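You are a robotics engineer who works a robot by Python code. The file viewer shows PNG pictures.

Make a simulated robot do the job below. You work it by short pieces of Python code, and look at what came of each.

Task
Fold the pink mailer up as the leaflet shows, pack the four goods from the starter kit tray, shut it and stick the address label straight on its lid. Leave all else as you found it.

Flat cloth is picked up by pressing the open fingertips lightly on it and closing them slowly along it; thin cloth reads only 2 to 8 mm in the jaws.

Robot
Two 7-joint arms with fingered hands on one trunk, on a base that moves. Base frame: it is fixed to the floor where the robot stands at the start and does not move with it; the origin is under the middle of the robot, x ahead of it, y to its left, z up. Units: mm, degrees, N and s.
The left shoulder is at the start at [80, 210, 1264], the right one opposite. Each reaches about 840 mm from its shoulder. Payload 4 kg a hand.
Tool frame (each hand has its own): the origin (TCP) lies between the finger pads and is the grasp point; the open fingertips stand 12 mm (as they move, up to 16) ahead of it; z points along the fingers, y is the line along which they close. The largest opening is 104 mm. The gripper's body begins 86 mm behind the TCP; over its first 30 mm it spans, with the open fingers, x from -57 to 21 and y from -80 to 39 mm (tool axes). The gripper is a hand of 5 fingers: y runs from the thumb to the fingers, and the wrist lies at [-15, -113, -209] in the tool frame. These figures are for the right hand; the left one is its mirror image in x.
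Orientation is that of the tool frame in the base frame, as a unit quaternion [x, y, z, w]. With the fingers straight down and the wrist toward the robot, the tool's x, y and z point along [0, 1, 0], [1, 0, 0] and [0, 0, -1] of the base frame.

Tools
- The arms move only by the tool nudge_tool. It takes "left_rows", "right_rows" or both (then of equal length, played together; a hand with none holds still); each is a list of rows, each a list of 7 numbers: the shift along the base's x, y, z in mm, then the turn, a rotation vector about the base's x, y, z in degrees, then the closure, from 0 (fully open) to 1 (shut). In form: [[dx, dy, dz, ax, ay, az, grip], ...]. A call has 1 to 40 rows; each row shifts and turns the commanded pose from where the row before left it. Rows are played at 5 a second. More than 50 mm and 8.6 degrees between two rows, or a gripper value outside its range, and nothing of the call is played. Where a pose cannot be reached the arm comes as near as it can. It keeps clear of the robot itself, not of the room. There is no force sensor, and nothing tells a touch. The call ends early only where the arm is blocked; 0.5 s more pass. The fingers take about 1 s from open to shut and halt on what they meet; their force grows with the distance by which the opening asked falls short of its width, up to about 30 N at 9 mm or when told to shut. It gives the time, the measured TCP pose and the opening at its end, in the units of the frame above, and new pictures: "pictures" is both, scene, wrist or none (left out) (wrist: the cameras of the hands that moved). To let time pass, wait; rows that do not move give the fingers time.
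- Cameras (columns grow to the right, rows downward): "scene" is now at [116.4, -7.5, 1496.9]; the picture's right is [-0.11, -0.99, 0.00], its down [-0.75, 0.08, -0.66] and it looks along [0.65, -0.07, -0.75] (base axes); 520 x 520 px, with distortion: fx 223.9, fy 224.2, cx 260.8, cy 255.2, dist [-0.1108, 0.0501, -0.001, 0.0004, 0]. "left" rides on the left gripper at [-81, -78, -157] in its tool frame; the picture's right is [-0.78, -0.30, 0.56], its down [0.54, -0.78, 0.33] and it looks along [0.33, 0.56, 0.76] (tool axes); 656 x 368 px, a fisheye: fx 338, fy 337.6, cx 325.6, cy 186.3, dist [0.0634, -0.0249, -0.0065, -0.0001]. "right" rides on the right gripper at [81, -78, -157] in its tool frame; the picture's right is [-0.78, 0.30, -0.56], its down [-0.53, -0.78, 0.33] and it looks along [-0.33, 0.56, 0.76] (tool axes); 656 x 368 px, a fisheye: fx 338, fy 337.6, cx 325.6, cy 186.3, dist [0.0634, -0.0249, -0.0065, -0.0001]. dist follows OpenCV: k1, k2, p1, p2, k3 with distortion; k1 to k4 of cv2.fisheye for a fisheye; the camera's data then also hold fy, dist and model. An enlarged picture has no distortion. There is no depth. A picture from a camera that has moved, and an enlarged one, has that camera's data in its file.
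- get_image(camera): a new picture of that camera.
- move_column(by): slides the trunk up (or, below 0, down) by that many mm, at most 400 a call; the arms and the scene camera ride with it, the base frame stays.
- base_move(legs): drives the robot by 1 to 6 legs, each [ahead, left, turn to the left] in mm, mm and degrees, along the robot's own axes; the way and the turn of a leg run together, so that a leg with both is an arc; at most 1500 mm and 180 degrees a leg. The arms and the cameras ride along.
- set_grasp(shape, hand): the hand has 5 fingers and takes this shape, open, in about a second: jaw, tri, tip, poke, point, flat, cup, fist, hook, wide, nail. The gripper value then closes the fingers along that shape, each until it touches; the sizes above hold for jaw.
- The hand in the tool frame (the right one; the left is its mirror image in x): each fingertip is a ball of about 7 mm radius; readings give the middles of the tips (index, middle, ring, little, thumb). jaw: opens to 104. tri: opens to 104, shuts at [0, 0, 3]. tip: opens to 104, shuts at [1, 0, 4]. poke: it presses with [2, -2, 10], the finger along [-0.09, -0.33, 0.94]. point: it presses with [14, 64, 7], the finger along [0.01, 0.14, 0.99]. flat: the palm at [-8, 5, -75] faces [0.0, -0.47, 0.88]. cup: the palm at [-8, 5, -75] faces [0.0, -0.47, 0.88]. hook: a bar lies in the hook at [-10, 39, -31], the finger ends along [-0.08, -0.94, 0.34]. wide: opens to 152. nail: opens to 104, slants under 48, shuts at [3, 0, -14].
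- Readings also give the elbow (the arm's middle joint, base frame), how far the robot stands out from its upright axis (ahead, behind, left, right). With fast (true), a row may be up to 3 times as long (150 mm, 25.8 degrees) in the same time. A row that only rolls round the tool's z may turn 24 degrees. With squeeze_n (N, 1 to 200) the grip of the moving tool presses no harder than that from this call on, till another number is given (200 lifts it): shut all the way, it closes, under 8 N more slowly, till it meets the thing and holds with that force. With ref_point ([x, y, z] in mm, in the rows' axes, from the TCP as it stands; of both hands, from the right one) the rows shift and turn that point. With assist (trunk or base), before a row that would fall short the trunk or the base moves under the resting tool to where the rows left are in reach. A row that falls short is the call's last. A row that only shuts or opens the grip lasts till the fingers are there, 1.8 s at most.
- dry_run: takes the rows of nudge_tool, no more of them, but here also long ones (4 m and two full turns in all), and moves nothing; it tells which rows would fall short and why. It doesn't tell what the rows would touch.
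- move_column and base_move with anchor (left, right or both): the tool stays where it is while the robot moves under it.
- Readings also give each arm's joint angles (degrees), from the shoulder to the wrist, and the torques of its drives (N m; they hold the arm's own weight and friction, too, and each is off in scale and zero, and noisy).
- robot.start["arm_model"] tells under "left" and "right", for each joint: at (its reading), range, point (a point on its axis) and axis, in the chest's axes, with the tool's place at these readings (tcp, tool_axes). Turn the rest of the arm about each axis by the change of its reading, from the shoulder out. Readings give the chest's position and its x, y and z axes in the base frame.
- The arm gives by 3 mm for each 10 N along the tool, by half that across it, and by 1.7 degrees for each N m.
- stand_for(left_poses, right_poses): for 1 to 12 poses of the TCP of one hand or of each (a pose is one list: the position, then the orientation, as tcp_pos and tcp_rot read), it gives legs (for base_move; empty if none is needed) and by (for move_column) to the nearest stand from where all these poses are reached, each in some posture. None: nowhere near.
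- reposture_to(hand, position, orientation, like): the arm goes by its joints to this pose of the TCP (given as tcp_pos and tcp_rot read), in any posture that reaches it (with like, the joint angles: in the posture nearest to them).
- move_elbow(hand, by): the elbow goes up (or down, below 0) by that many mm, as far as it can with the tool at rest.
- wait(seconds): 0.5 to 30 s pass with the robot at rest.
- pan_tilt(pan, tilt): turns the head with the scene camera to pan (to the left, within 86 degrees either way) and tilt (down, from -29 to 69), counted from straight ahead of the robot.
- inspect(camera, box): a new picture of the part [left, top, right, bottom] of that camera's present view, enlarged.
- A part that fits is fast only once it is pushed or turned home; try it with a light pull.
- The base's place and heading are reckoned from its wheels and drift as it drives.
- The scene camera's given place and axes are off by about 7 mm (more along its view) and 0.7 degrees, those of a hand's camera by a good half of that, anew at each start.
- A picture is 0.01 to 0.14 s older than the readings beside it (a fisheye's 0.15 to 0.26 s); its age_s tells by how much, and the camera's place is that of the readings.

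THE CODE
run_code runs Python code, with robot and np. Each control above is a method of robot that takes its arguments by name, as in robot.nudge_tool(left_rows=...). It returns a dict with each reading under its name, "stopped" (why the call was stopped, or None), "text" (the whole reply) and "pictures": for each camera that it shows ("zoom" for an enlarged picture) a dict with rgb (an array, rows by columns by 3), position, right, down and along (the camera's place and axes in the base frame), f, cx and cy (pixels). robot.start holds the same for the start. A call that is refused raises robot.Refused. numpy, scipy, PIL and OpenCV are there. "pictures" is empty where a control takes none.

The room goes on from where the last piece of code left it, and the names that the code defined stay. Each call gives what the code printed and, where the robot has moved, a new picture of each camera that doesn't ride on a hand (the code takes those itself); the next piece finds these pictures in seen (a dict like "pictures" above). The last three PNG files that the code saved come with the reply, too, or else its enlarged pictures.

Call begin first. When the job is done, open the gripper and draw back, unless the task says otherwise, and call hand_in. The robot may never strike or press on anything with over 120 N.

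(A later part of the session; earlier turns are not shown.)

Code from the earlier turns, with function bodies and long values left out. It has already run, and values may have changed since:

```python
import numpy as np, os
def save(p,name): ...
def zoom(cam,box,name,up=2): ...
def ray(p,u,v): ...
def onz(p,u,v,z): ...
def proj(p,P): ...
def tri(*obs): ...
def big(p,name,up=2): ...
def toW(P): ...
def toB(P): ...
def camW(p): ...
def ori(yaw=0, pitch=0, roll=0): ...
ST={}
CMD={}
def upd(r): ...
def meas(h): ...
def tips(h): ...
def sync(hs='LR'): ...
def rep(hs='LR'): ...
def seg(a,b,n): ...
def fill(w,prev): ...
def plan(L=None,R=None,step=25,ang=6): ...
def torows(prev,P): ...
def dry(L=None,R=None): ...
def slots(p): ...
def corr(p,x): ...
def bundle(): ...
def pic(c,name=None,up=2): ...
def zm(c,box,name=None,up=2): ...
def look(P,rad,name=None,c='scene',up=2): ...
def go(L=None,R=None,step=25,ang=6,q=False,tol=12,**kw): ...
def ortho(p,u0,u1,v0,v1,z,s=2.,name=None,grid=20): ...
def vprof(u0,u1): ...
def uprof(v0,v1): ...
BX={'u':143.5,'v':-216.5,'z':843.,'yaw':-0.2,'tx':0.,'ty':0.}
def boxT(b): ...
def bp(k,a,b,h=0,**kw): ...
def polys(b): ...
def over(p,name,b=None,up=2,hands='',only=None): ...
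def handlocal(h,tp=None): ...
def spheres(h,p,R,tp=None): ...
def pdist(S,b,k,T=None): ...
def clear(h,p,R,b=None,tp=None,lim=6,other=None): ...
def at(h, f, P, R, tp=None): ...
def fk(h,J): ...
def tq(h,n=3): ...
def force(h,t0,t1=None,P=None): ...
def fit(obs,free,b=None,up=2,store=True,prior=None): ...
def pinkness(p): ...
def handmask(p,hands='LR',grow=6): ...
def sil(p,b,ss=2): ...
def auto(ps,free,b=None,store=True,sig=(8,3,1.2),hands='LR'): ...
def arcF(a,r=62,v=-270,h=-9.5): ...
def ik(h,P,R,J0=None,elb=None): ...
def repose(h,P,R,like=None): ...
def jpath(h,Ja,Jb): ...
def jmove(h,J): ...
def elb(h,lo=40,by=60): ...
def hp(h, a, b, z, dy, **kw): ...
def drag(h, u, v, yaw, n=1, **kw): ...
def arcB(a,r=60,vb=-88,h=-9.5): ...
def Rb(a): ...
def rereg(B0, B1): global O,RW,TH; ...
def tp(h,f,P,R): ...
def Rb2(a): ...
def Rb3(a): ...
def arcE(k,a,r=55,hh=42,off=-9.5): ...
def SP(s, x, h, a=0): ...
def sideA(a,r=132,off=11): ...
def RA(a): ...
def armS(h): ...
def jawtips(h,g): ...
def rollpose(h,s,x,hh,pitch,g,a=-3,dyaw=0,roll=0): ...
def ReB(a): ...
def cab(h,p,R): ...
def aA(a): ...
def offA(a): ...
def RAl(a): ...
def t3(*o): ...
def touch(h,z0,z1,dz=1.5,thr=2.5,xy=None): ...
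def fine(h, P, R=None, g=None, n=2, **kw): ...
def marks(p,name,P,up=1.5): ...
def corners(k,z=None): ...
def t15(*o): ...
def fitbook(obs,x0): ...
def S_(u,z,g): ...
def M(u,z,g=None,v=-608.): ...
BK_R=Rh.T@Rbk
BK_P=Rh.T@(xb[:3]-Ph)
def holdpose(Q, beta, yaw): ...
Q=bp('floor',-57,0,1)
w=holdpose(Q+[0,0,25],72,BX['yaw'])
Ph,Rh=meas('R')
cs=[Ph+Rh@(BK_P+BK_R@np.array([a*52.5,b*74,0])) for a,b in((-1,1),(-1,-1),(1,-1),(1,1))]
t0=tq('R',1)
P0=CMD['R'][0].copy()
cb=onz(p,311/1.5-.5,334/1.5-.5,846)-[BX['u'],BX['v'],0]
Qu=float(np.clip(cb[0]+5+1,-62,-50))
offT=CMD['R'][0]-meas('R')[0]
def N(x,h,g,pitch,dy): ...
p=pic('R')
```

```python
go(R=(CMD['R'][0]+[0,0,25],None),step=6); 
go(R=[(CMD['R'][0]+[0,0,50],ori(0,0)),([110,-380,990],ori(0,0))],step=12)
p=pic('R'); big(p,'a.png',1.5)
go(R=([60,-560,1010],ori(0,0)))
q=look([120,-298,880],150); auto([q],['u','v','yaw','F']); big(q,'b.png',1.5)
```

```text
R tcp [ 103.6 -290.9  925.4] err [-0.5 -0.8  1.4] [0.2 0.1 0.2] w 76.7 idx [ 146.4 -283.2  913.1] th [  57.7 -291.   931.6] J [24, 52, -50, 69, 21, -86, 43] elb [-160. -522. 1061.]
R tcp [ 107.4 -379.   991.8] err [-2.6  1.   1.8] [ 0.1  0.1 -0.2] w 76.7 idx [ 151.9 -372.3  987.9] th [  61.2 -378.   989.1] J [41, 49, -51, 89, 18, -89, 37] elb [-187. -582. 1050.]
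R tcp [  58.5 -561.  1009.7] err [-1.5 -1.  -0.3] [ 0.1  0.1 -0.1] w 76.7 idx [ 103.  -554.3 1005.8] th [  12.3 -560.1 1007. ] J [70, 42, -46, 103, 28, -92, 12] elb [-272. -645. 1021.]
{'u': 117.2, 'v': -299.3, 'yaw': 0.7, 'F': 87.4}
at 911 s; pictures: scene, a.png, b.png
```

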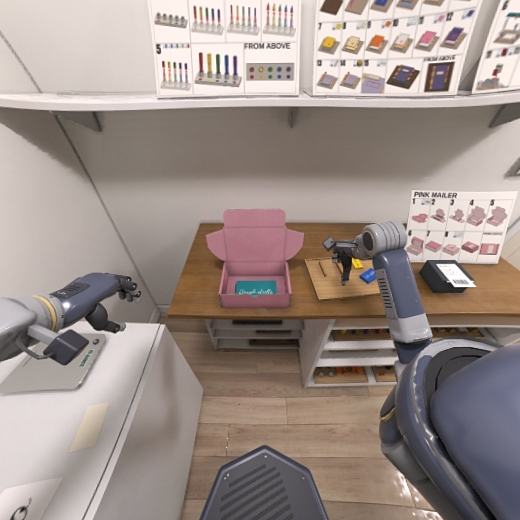

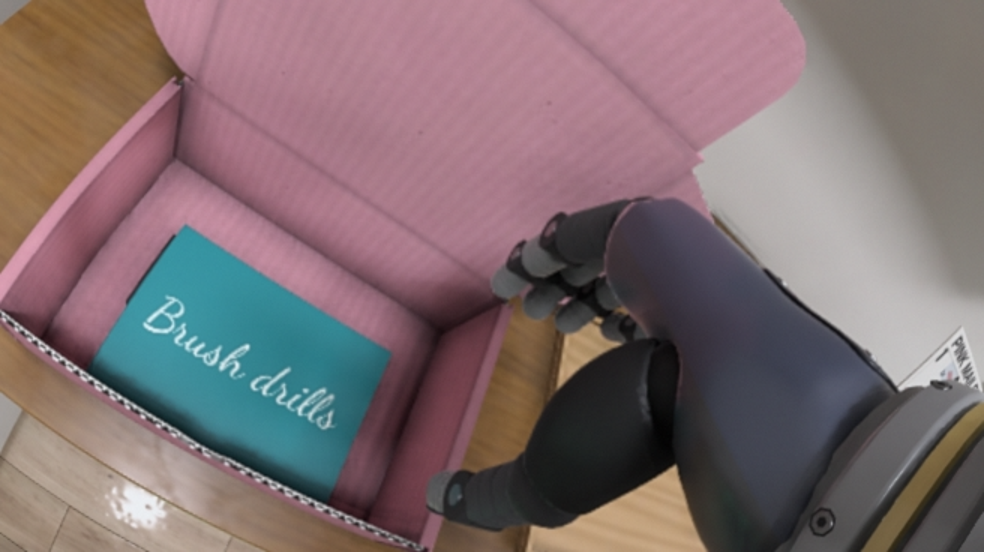

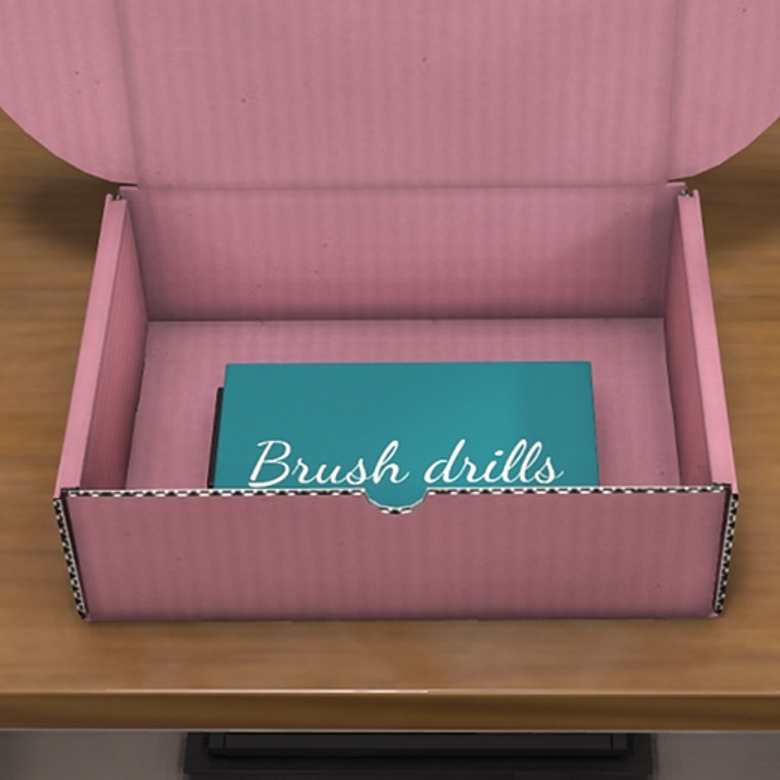

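```python
c=np.array([BX['u'],BX['v'],844])
print(t15((p,186,224),(q,226,363))[0]-c,t15((p,391,351),(q,592,361))[0]-c)
for u,v in [(95,358),(332,497)]: print([ (onz(p,u/1.5-.5,v/1.5-.5,z)-c).round(1).tolist() for z in (850,865)])
go(R=([140,-320,985],ori(0,-5)))
p=pic('R'); big(p,'a.png',1.5)
```

```text
[29.2 70.7 23. ] [ 33.8 -75.5  18.4]
[[-59.9, 73.0, 6.0], [-61.2, 69.6, 21.0]]
[[-61.6, -81.2, 6.0], [-62.8, -76.9, 21.0]]
R tcp [ 139.3 -320.6  986.4] err [-0.7 -0.6  1.4] [-0.1 -0.1 -0.1] w 76.6 idx [ 183.3 -313.9  978.8] th [  93.  -319.8  987.5] J [28, 58, -48, 72, 21, -87, 40] elb [-146. -539. 1082.]
at 914 s; pictures: scene, a.png
```

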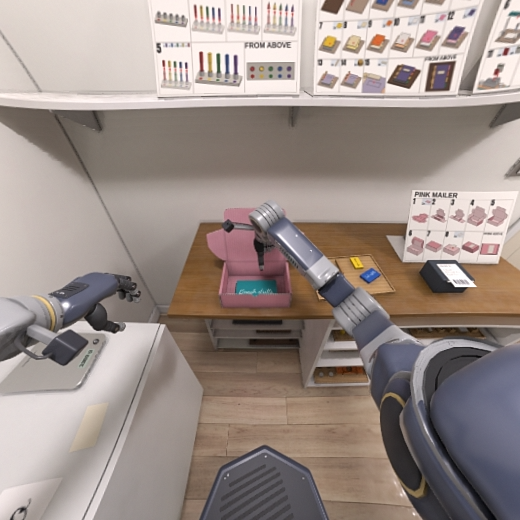

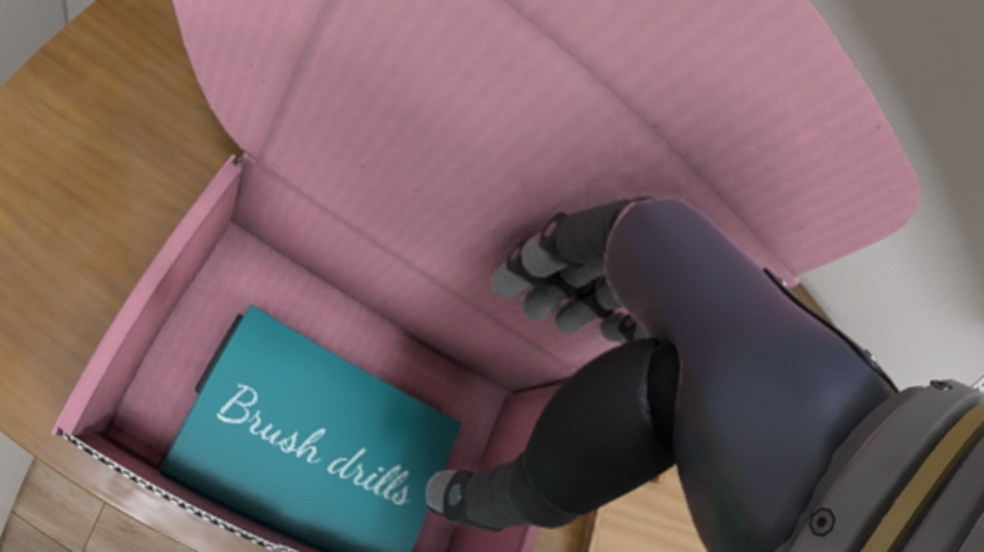

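```python
go(R=(np.r_[bp('floor',-6,3)[:2],930],ori(BX['yaw'],0),0.8),step=12,q=True); fine('R',np.r_[bp('floor',-6,3)[:2],890])
touch('R',CMD['R'][0][2]-9,868,dz=1.5,thr=2.0)
go(R=(CMD['R'][0]+[22,0,0],None),step=2)
go(R=(CMD['R'][0]+[0,0,70],None),step=10,q=True)
p=pic('R'); big(p,'a.png',1.5)
```

```text
z 878.0 tip 874.7 F [ 0.1 -0.3  0.6]
  z 876.5 tip 872.6 F [0.5 0.3 0.4]
  z 875.0 tip 871.7 F [ 0.1 -0.1  0.2]
  z 873.5 tip 871.4 F [-0.2 -0.2  2.9]
R tcp [ 135.5 -293.3  876.1] err [1.6 1.7 2.6] [-0.2  0.1  0.1] w 19.3 idx [ 153.9 -286.7  872.1] th [ 116.  -294.2  872.3] J [26, 47, -56, 66, 10, -69, 48] elb [-180. -530. 1042.]
at 929 s; pictures: scene, a.png
```

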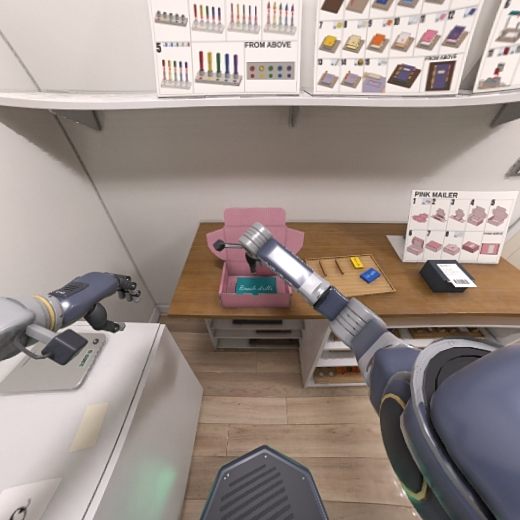

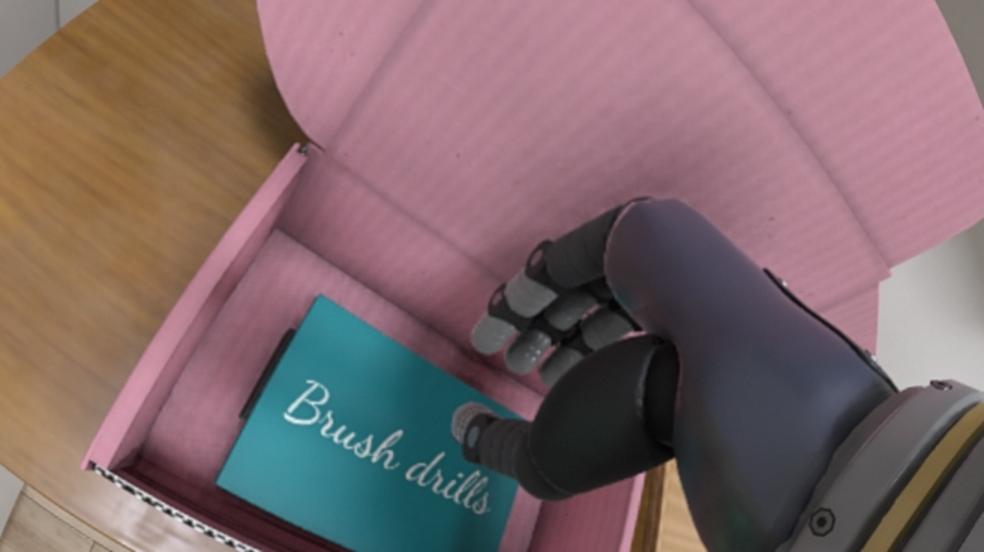

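```python
print([(onz(p,u/1.5-.5,v/1.5-.5,865)-c).round(1) for u,v in [(217,485),(319,293)]])
go(R=[([100,-420,990],ori(0)),([130,-800,1000],ori(10,0),0.3)],step=22)
G1=pic('R','a.png')
go(R=([-30,-850,1020],ori(0,15)),q=True)
G3=look([190,-660,860],200,'b.png')
```

```text
[array([-57.2,  69.9,  21. ]), array([45.7, 71.5, 21. ])]
R tcp [ 134.  -799.3 1000. ] err [4.  0.7 0. ] [0.2 0.  0.1] w 70.9 idx [ 175.5 -785.7  995.7] th [  90.5 -807.3  996.9] J [74, 65, -34, 47, 54, -76, -37] elb [-236. -716. 1115.]
at 938 s; pictures: scene, a.png, b.png
```

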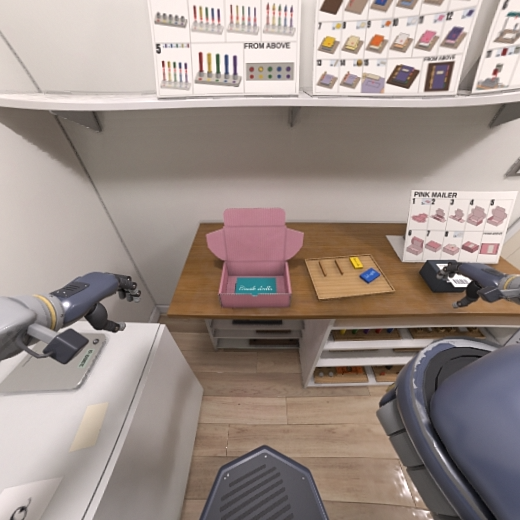

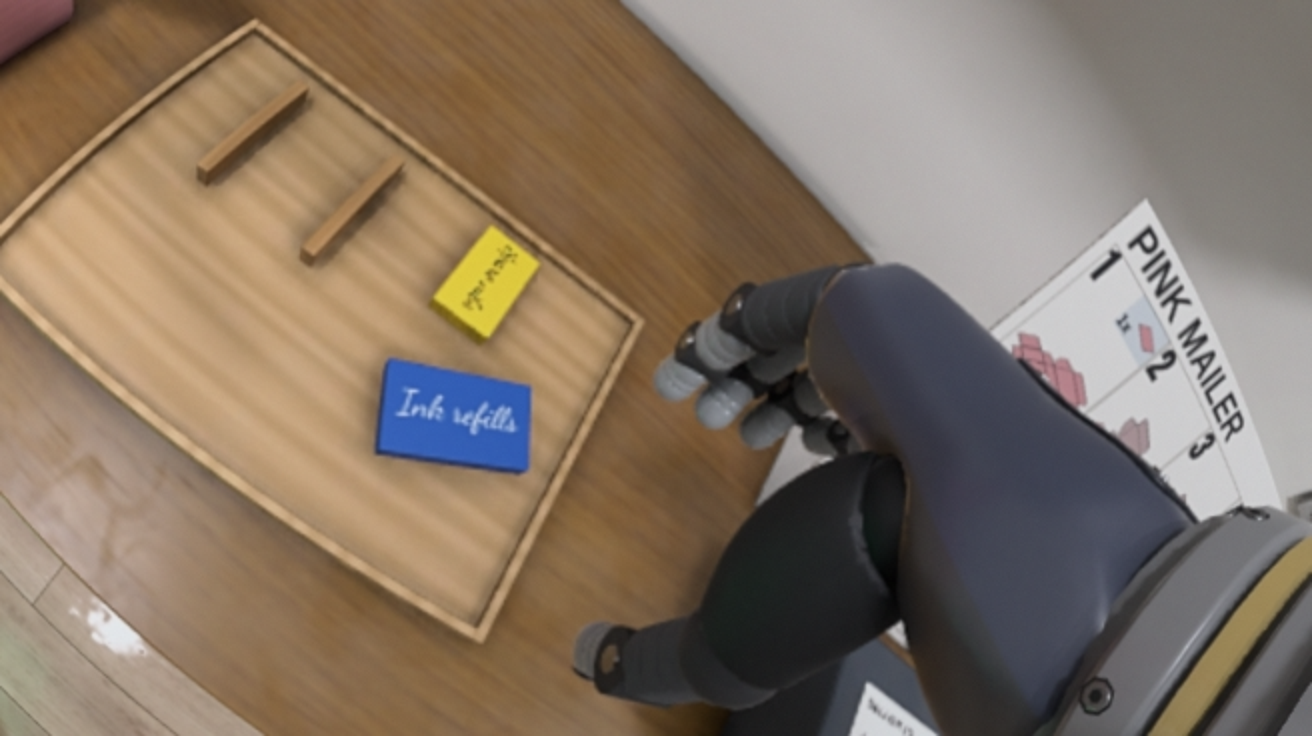

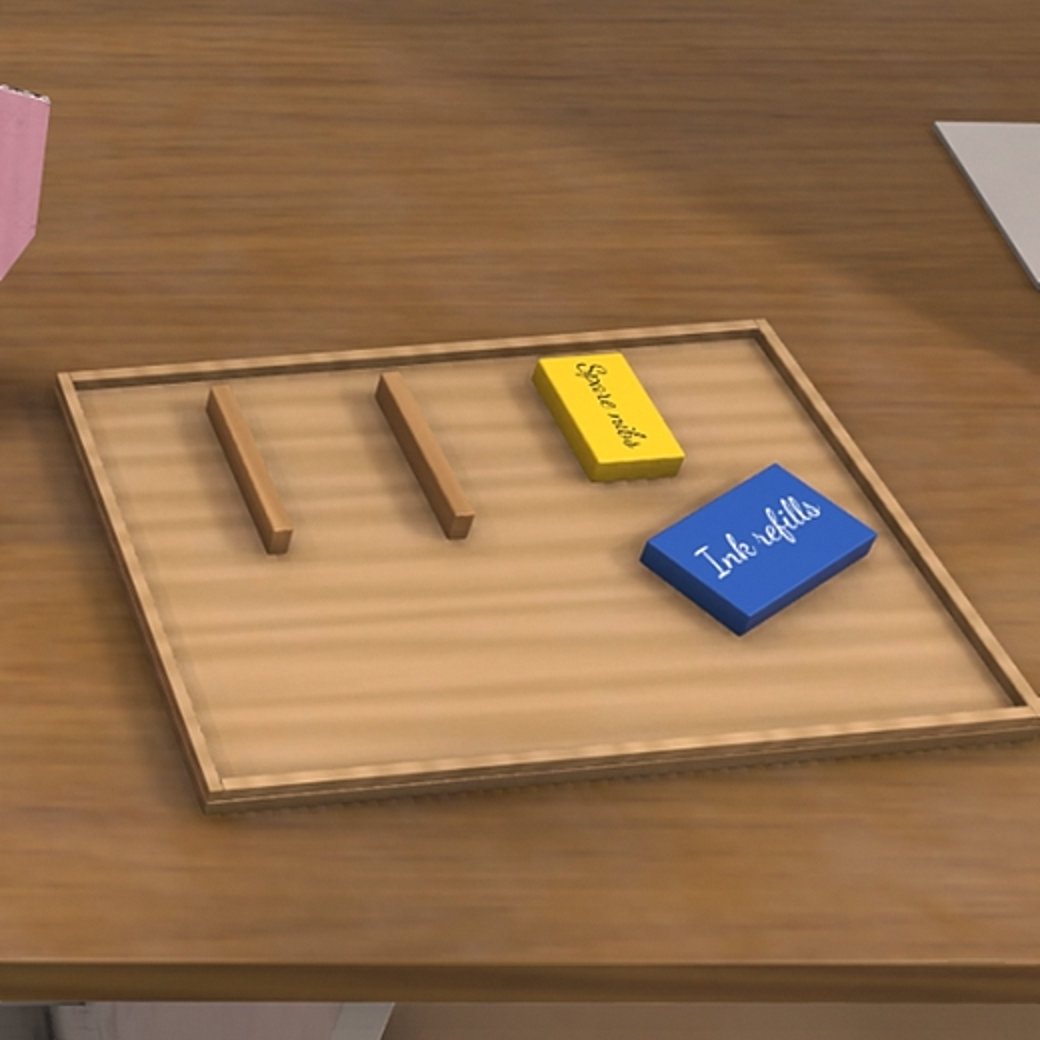

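```python
rep()
import inspect as _i
```

```text
L tcp [-174.2  -59.8 1131.2] err [-0.1  1.8 -0.5] [-0.1  0.1 -0. ] w 40.8 idx [-148.   -70.6 1134.1] th [-201.3  -55.5 1120.6] J [45, 54, -49, 126, 54, -93, 18] elb [-466.  113. 1069.]
R tcp [ -31.1 -850.9 1021.4] err [-1.1 -0.9  1.4] [-0.1  0.2  0.1] w 70.9 idx [  11.8 -844.7 1028.3] th [ -73.1 -851.3 1007.1] J [97, 41, -19, 84, 54, -86, -42] elb [-350. -678. 1020.]
at 938 s; pictures: none, as the robot has not moved
```

```python
ink=[t3((G1,*a),(G3,*b)) for a,b in zip([(377,453),(528,470),(531,385),(389,359)],[(751,616),(877,536),(776,463),(649,541)])]
nib=[t3((G1,*a),(G3,*b)) for a,b in zip([(432,298),(486,337),(540,263),(493,226)],[(598,463),(685,457),(621,352),(540,359)])]
print(ink,nib)
H1=pic('R','h1.png'); S1=pic('scene','s1.png')
```

```text
[(array([ 138.9, -731. ,  863.5]), [0.7, 0.7]), (array([ 180.9, -792.6,  861.9]), [0.6, 0.6]), (array([ 216.8, -767.8,  864.2]), [0.6, 0.6]), (array([ 177.1, -706.9,  862.4]), [0.0, 0.0])] [(array([ 217.8, -701. ,  862.2]), [0.2, 0.2]), (array([ 220.8, -734.6,  863.4]), [0.5, 0.5]), (array([ 279.6, -729.1,  864. ]), [0.0, 0.0]), (array([ 277.2, -696.1,  862.4]), [0.1, 0.1])]
at 938 s; pictures: scene, h1.png, s1.png
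```

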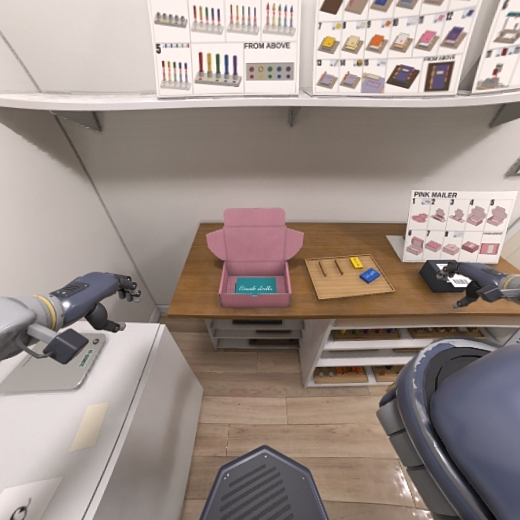

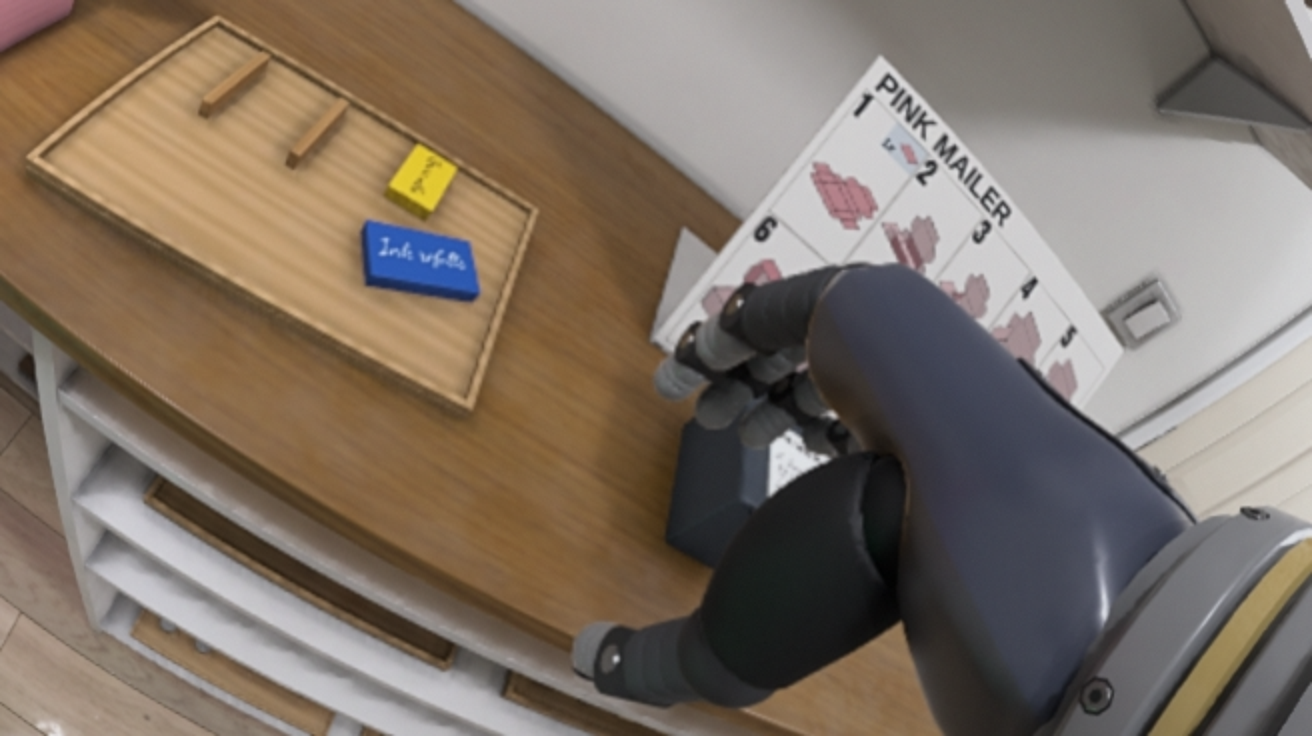

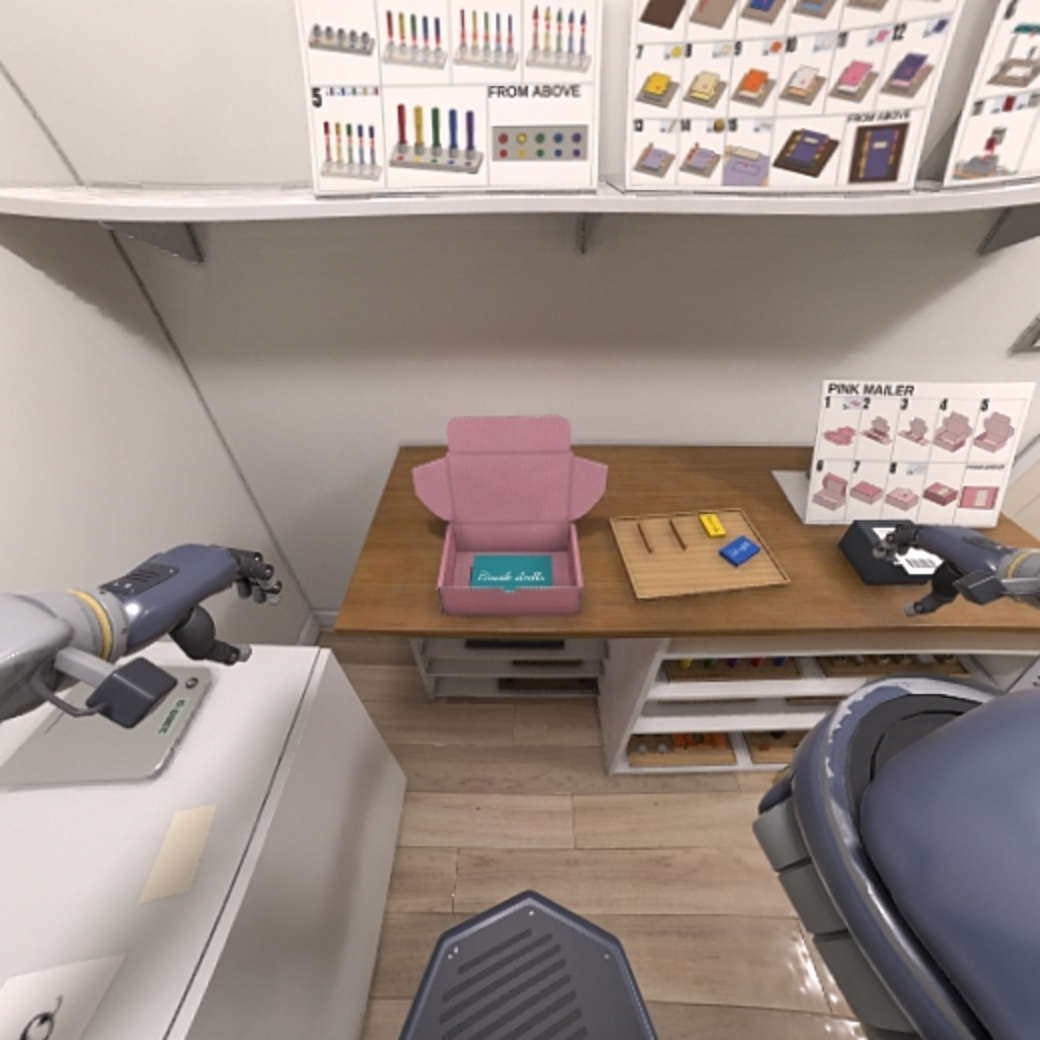

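```python
for yaw,p,r in [(95,0,0),(95,0,-10),(95,0,-15),(5,0,0),(33.4,0,0)]:
    R=ori(yaw,p,r); print(yaw,p,r,R[:,2].round(2),[np.round(x,0) for x in ik('R',np.array([249,-715,859.]),R)])
dry(R=[((150,-750,980),ori(60,0)),((249,-715,930),ori(95,0)),((249,-715,859),ori(95,0))])
```

```text
95 0 0 [ 0.  0. -1.] [array([  49.,   75., -110.,    2.,  -39.,   69.,   53.]), np.float64(97.0)]
95 0 -10 [ 0.2  0.  -1. ] [array([  50.,   74., -104.,    2.,  -40.,   67.,   46.]), np.float64(80.0)]
95 0 -15 [ 0.3  0.  -1. ] [array([  51.,   73., -102.,    2.,  -40.,   66.,   42.]), np.float64(72.0)]
5 0 0 [ 0.  0. -1.] [array([ 47.,  71., -66.,   2.,  91., -40., -43.]), np.float64(6.0)]
33.4 0 0 [ 0.  0. -1.] [array([ 50.,  72., -85.,   2., -58.,  49., 102.]), np.float64(33.0)]
DRY: right hand would fall short: row 5, 6, 7, 8, 9, 10 (row 5: joint 4 at its end (1 is at the shoulder); short by 14.0 mm and 4.0 degrees; no clear posture reaches the last pose from here; it does with the base 141.0 mm ahead and -141.0 to the left and the trunk moved by -150.0; with assist the robot looks for a place from which the rows are in reach)
at 938 s; pictures: scene
```

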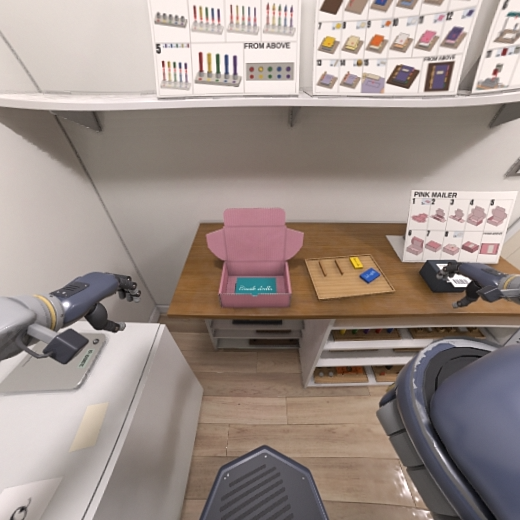

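```python
go(R=((20,-700,1060),ori(10,15),0.55))
r=upd(robot.base_move(legs=[[0,0,-22]])); sync(); print(r['stopped']); rep()
print([l for l in r['text'].split('\n') if l.startswith(('robot x','stands','chest','trunk'))])
upd(robot.pan_tilt(pan=0,tilt=45))
```

```text
R tcp [  19.3 -701.2 1059.9] err [-0.7 -1.2 -0.1] [-0.1 -0.   0.1] w 46.5 idx [  47.7 -689.5 1063.9] th [  -9.8 -706.6 1049.2] J [82, 38, -20, 101, 49, -92, -28] elb [-310. -651. 1008.]
None
L tcp [ -98.6 -219.9 1131.2] err [0. 0. 0.] [0. 0. 0.] w 40.8 idx [ -78.4 -239.8 1134.1] th [-122.  -205.6 1120.5] J [45, 54, -48, 126, 54, -93, 18] elb [-305.   51. 1068.]
R tcp [-162.4 -886.2 1061.7] err [0. 0. 0.] [0. 0. 0.] w 46.2 idx [-131.7 -886.2 1065.8] th [-191.4 -880.1 1051. ] J [82, 38, -20, 101, 49, -92, -28] elb [-450. -711. 1005.]
['trunk travel left (down, up): [-630.0, 210.0]', 'robot x, y, heading: [130.3, 423.8, -13.0]', 'stands out: [503.0, 270.0, 458.0, 612.0]', 'chest position: [130.7, 420.8, 1254.5]', 'chest axes: [[0.9746, -0.2239, -0.0019], [0.2239, 0.9746, 0.0002], [0.0018, -0.0007, 1.0]]']
at 943 s; pictures: scene
```

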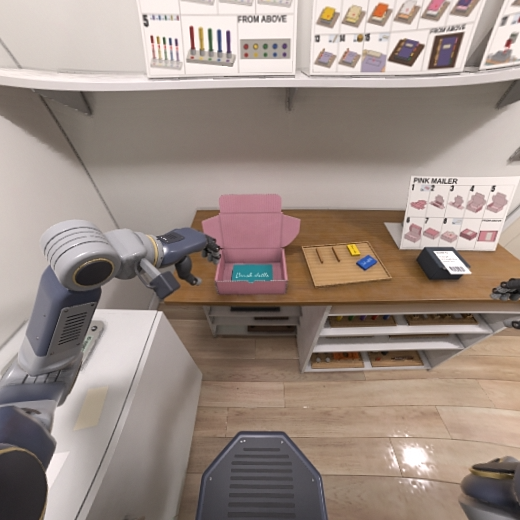

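```python
go(L=((-140,60,1132),ori(10,15),0.6),R=((-130,-700,1060),ori(10,15),0.55))
r=upd(robot.base_move(legs=[[195,-160,0]])); sync(); print(r['stopped']); rep()
print([l for l in r['text'].split('\n') if l.startswith(('robot x','stands','chest','trunk'))])
print(toW(ST['chest position']) if 'chest position' in ST else ST.keys())
upd(robot.pan_tilt(pan=0,tilt=52))
S=pic('scene'); Z=look((120,-300,920),260); over(Z,'z.png',up=1.5)
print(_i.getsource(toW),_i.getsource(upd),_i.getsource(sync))
```

```text
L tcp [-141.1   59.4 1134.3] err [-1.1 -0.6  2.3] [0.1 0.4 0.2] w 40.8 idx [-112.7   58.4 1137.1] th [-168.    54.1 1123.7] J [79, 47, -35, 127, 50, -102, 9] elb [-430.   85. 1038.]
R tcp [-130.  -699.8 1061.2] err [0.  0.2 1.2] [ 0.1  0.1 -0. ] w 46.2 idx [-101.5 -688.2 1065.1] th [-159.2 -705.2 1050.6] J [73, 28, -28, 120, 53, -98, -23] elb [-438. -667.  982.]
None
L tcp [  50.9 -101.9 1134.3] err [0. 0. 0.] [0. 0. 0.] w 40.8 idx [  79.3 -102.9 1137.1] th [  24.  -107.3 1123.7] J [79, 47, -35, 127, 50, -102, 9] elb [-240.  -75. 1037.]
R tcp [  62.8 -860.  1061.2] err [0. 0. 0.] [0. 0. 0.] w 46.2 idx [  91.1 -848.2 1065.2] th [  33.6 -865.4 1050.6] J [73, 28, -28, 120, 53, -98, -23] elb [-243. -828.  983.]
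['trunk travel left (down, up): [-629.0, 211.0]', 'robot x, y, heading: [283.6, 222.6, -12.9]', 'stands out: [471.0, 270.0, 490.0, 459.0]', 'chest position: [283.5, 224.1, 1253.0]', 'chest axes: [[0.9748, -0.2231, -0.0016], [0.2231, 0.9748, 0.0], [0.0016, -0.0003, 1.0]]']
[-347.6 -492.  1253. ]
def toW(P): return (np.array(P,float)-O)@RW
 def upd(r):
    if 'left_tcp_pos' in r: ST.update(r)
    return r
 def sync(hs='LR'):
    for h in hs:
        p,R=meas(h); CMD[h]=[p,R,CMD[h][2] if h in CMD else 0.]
at 950 s; pictures: scene, z.png
```

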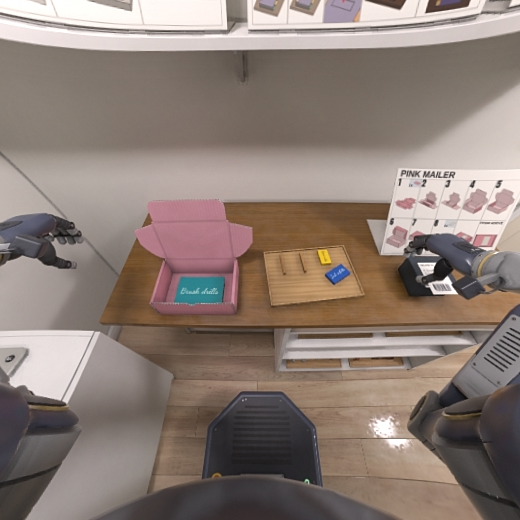

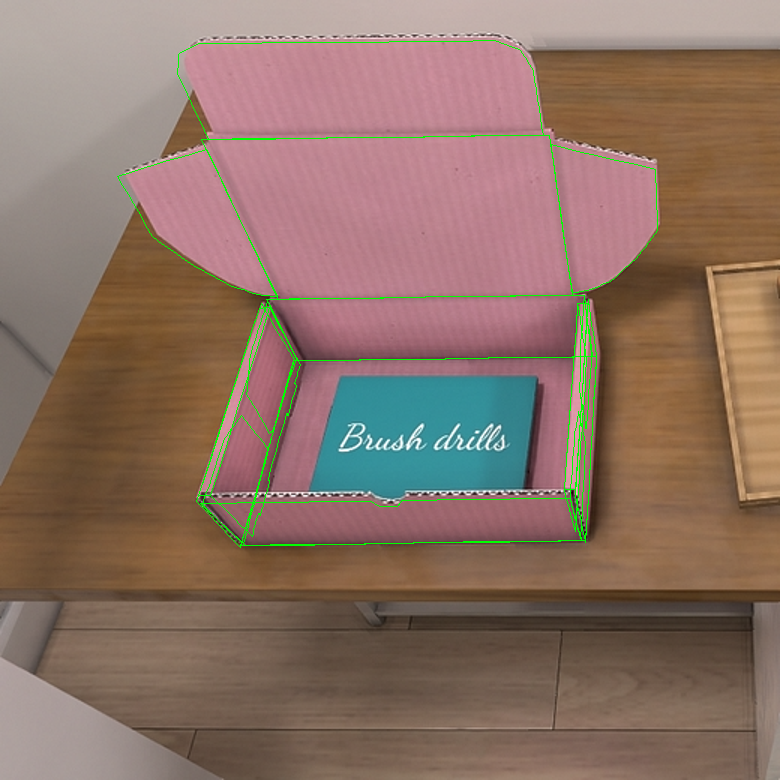

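```python
go(L=((0,10,1132),ori(10,15),0.6),q=True)
auto([Z],['u','v','yaw','F','lid'])
R95=ori(95,0,0)
ok=dry(R=[((150,-760,1010),ori(50,0)),((249,-715,950),R95),((249,-715,859),R95)])
print(ik('R',np.array([249,-715,859.]),R95))
```

```text
{'u': 118.8, 'v': -300.2, 'yaw': 0.8, 'F': 87.4, 'lid': -2.2}
DRY: every row is in reach
(array([ 19.5,  67.5, -58.6,  15.6, -89.4,  85.5,  72.9]), 0.02641623014323837)
at 952 s; pictures: scene
```

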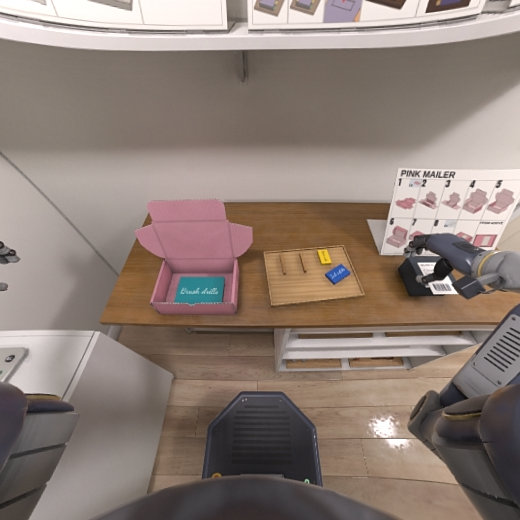

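```python
S=pic('scene'); print(onz(S,380,254,841),onz(S,367,220,841))
go(R=[((150,-740,1010),ori(50,0),0.5),((240,-715,960),R95,0.5)])
H2=pic('R','h2.png')
Zt=look((210,-680,850),200,'zt.png',up=2)
```

```text
[ 273.2 -937.4  841. ] [ 456.3 -943.1  841. ]
R tcp [ 241.  -712.3  960. ] err [1.  2.7 0. ] [-0.1 -0.1 -0.3] w 51.1 idx [ 231.9 -680.1  956.5] th [ 243.9 -745.2  957.1] J [26, 67, -43, 39, 76, -98, -91] elb [ -32. -835. 1120.]
at 956 s; pictures: scene, h2.png, zt.png
```

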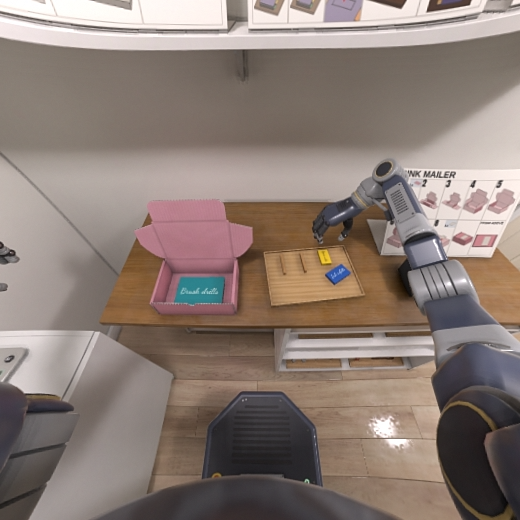

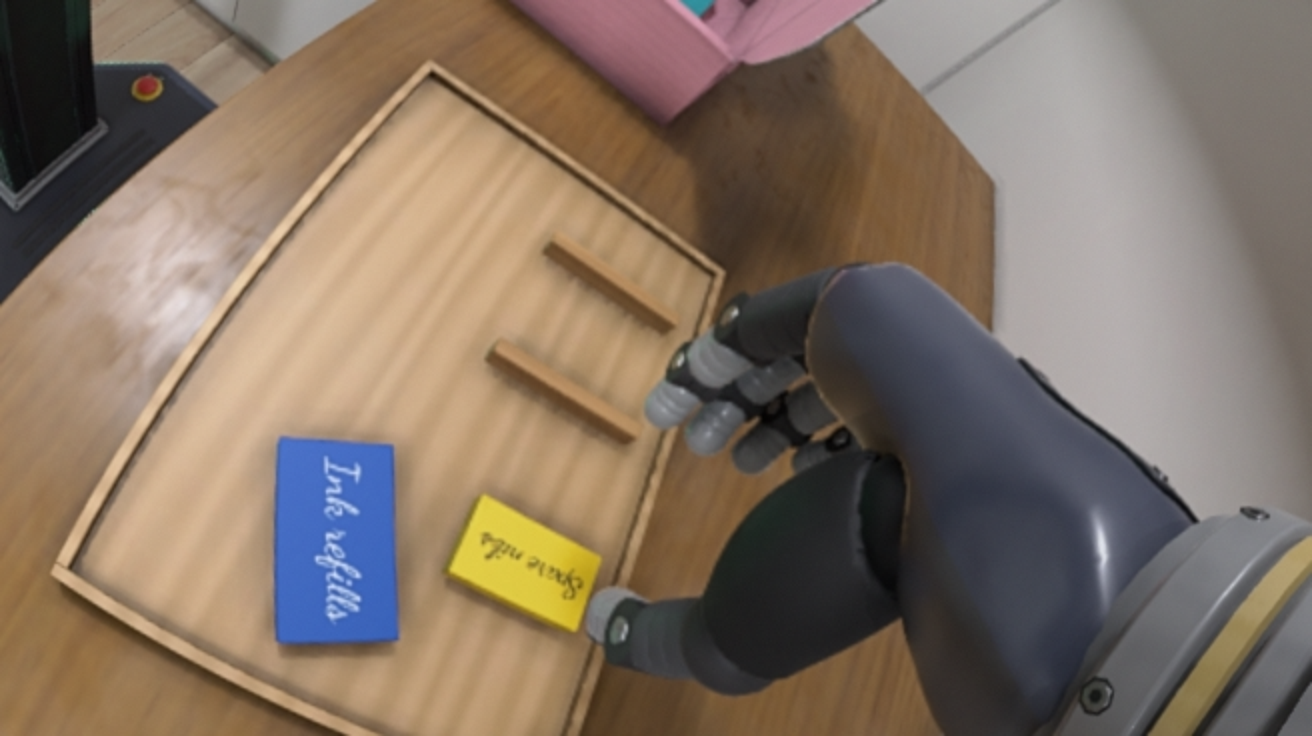

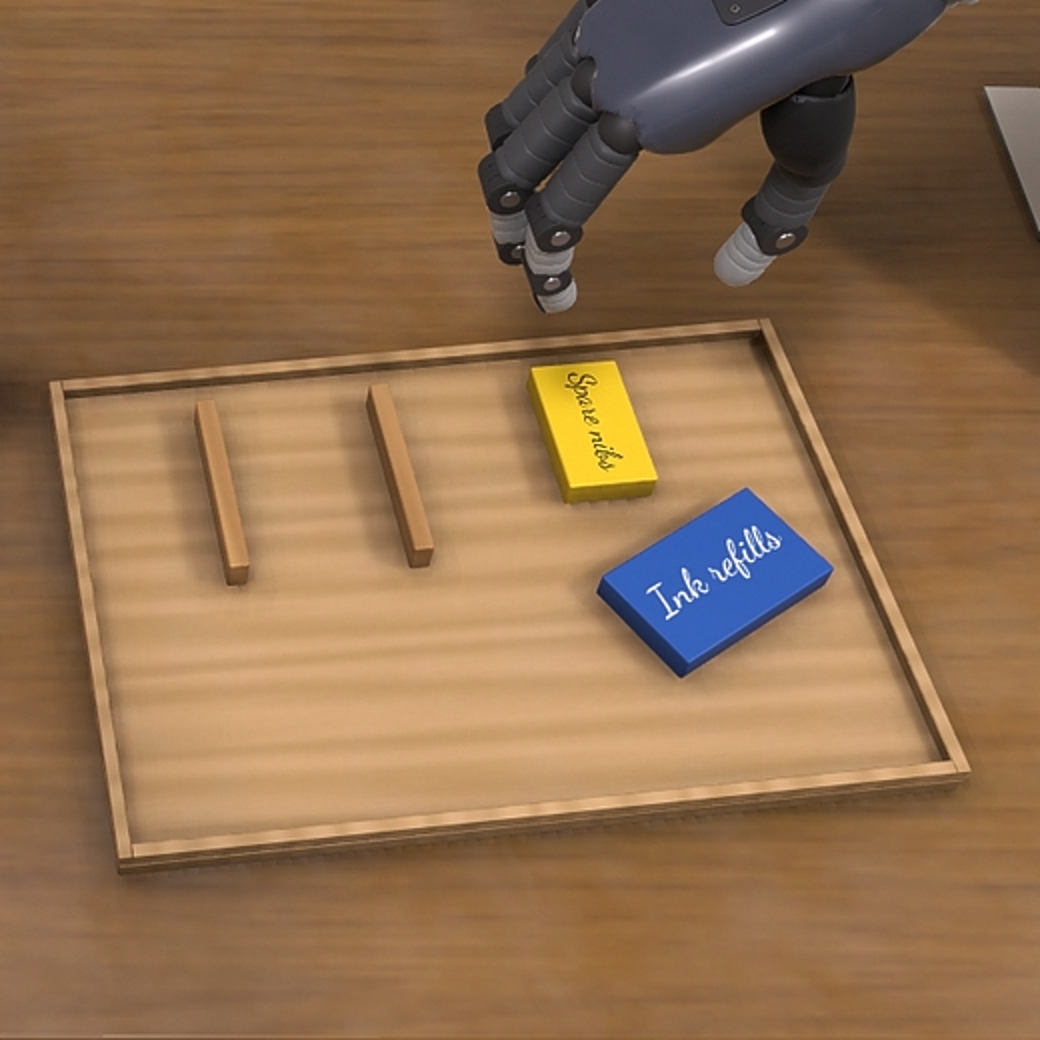

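```python
nib=[t3((H2,*a),(Zt,*b)) for a,b in zip([(483,494),(447,572),(577,631),(601,557)],[(568,487),(657,481),(615,361),(531,367)])]
ink=[t3((H2,*a),(Zt,*b)) for a,b in zip([(279,437),(277,642),(398,639),(393,445)],[(686,663),(833,568),(747,488),(602,576)])]
tr=[t3((H2,*a),(Zt,*b)) for a,b in zip([(430,60),(726,272),(52,570)],[(118,859),(49,381),(970,770)])]
for x in nib+ink+tr: print(x)
print(np.mean([x[0] for x in nib],0),np.mean([x[0] for x in ink],0))
print([onz(H2,u/2-.5,v/2-.5,863) for u,v in [(483,494),(447,572),(577,631),(601,557)]])
print(onz(Zt,770/2-.5,318/2-.5,854.5))
```

```text
(array([ 216.6, -701.9,  859.9]), [0.8, 0.8])
(array([ 219.7, -736.9,  859.5]), [0.7, 0.7])
(array([ 277.9, -730.6,  862.1]), [0.2, 0.2])
(array([ 274.5, -696.6,  861.6]), [0.9, 0.9])
(array([ 138.7, -731.1,  859.9]), [0.5, 0.5])
(array([ 178.5, -793.3,  861.6]), [0.2, 0.2])
(array([ 215. , -769.4,  862.1]), [0.1, 0.1])
(array([ 175.5, -707.2,  860.7]), [0.5, 0.5])
(array([  66.4, -524.2,  853.4]), [0.4, 0.4])
(array([ 274. , -502.8,  854.5]), [0.8, 0.8])
(array([  98.1, -821.3,  856.2]), [0.8, 0.8])
[ 247.2 -716.5  860.8] [ 176.9 -750.2  861.1]
[array([ 215.3, -703.6,  863. ]), array([ 218.4, -738.1,  863. ]), array([ 277.3, -731. ,  863. ]), array([ 273. , -697.7,  863. ])]
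[ 307.2 -802.1  854.5]
at 956 s; pictures: none, as the robot has not moved
```

```python
R95=ori(95.5,0,0)
off=fine('R',(243,-717,885),R95,0.5); print(off)
go(R=(np.array([243,-717,860.5])+off,None),step=8)
print(tips('R').round(1))
go(R=(None,None,1.0),squeeze_n=12); upd(robot.wait(seconds=0.6)); rep('R'); print(tips('R').round(1))
go(R=(CMD['R'][0]+[0,0,30],None),step=8)
go(R=(CMD['R'][0]+[-20,0,70],None),step=20)
H3=pic('R','h3.png'); Zt=look((230,-700,900),130,'zt.png',up=1.5)
```

```text
[ 0.3 -1.1  0.8]
R tcp [ 243.  -715.4  860. ] err [-0.3  2.7 -1.3] [ 0.   0.  -0.2] w 51.1 idx [ 233.6 -683.3  856.6] th [ 246.2 -748.3  857. ] J [21, 63, -42, 22, 74, -89, -105] elb [ -30. -807. 1105.]
[[ 233.6 -683.3  856.6]
 [ 251.1 -681.4  855.4]
 [ 267.7 -679.1  859.9]
 [ 281.  -675.4  872.5]
 [ 246.2 -748.3  857. ]]
R tcp [ 242.9 -715.6  860.2] err [-0.4  2.5 -1.1] [-0.1 -0.  -0.4] w 29.3 idx [ 234.7 -695.4  856.8] th [ 243.9 -739.1  857.2] J [21, 63, -42, 22, 74, -89, -105] elb [ -30. -810. 1106.]
R tcp [ 242.9 -715.4  860.2] err [-0.4  2.6 -1.1] [ 0.   0.  -0.4] w 28.8 idx [ 234.7 -695.2  856.8] th [ 244.8 -739.4  856.6] J [21, 63, -42, 22, 74, -89, -105] elb [ -34. -806. 1104.]
[[ 234.7 -695.2  856.8]
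 [ 252.  -694.5  856.7]
 [ 268.8 -692.6  860.2]
 [ 284.8 -694.5  872.9]
 [ 244.8 -739.4  856.6]]
R tcp [ 244.7 -716.2  888.9] err [ 1.4  1.8 -2.4] [-0.1 -0.  -0.4] w 28.6 idx [ 236.5 -696.   885.5] th [ 246.6 -740.2  885.3] J [23, 64, -44, 27, 76, -91, -101] elb [ -33. -816. 1111.]
R tcp [ 224.9 -717.1  958.5] err [ 1.6  1.  -2.8] [-0.1 -0.1 -0.4] w 28.6 idx [ 216.7 -696.8  955. ] th [ 226.8 -741.   954.9] J [29, 64, -43, 45, 75, -100, -89] elb [ -47. -840. 1111.]
at 966 s; pictures: scene, h3.png, zt.png
```

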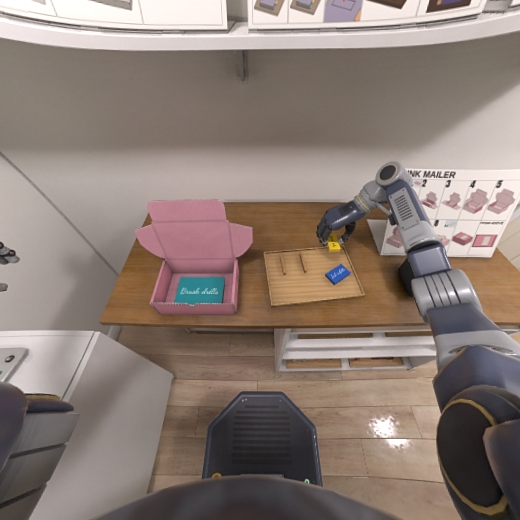

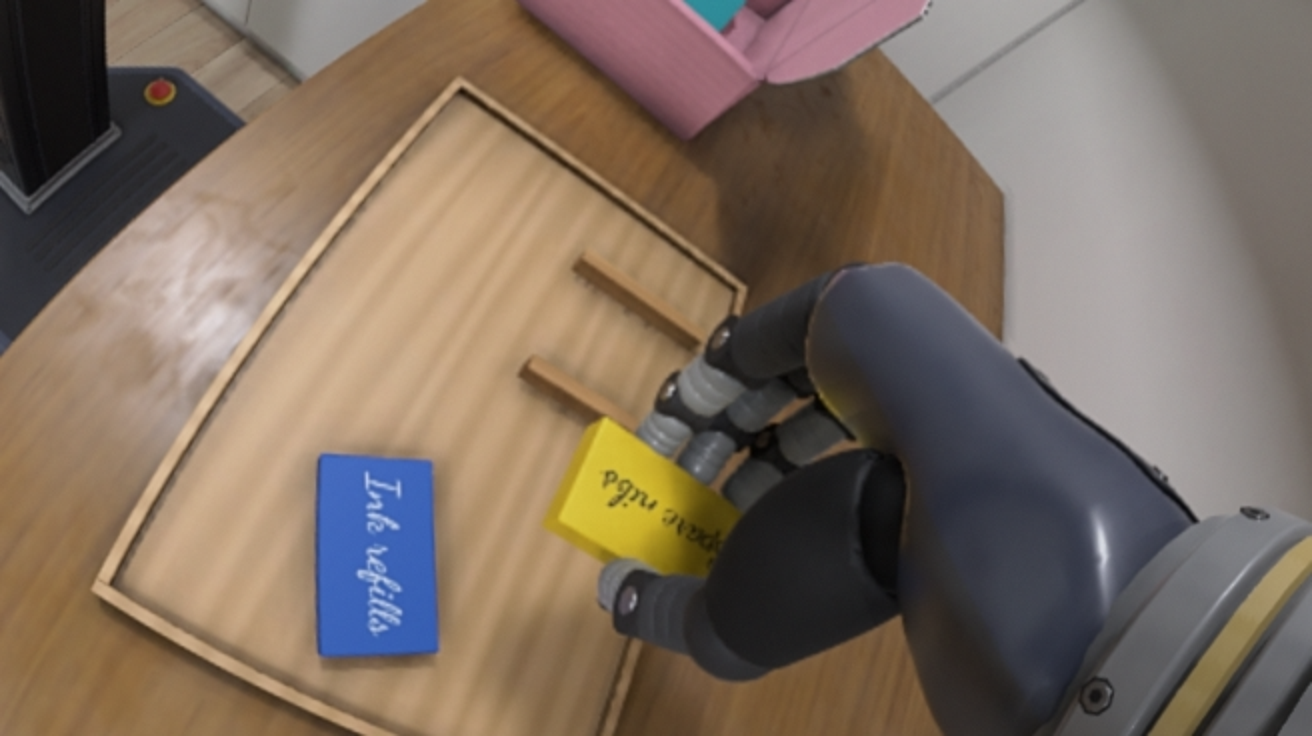

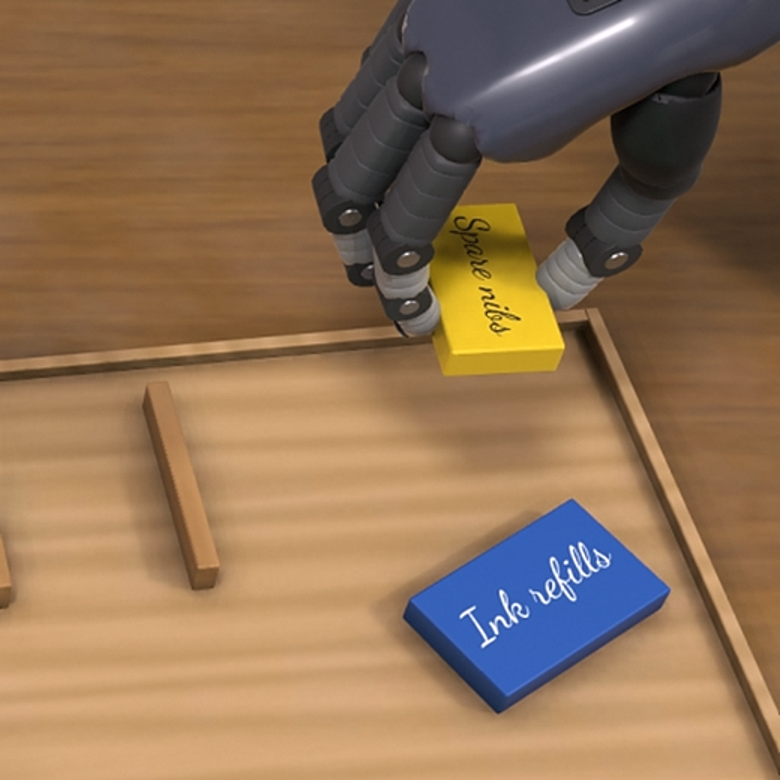

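```python
P1,Rb=hp('R',-8,36,965,90); P2,_=hp('R',-8,36,878,90); print(P1)
tpz=jawtips('R',0.55)
for z in (965,930,900,878): print(z,clear('R',np.r_[P1[:2],z],Rb,tp=tpz,lim=10))
way=[((110,-600,975),Rb),(np.r_[P1[:2],975],Rb)]
for t in np.linspace(0,1,6): print(clear('R',np.array(way[0][0])*(1-t)+t*way[1][0],Rb,lim=15),end='|')
if dry(R=way+[(P2,Rb)]):
    go(R=way,step=20)
    off=fine('R',np.r_[P1[:2],900],Rb,step=15); print(off)
    H3=pic('R','h3.png'); Zt=look((115,-290,900),170,'zt.png',up=1.5)
```

```text
[ 110.3 -264.3  965. ]
965 
930 
900 
878 
||||||DRY: every row is in reach
R tcp [ 109.2 -265.3  975. ] err [-1.1 -1.   0. ] [ 0.2  0.  -0.1] w 28.1 idx [ 102.4 -245.   971.7] th [ 109.6 -290.2  972. ] J [-19, 63, -49, 54, 64, -71, -34] elb [ -15. -635. 1104.]
[ 0.7 -0.1  0.6]
at 976 s; pictures: scene, h3.png, zt.png
```

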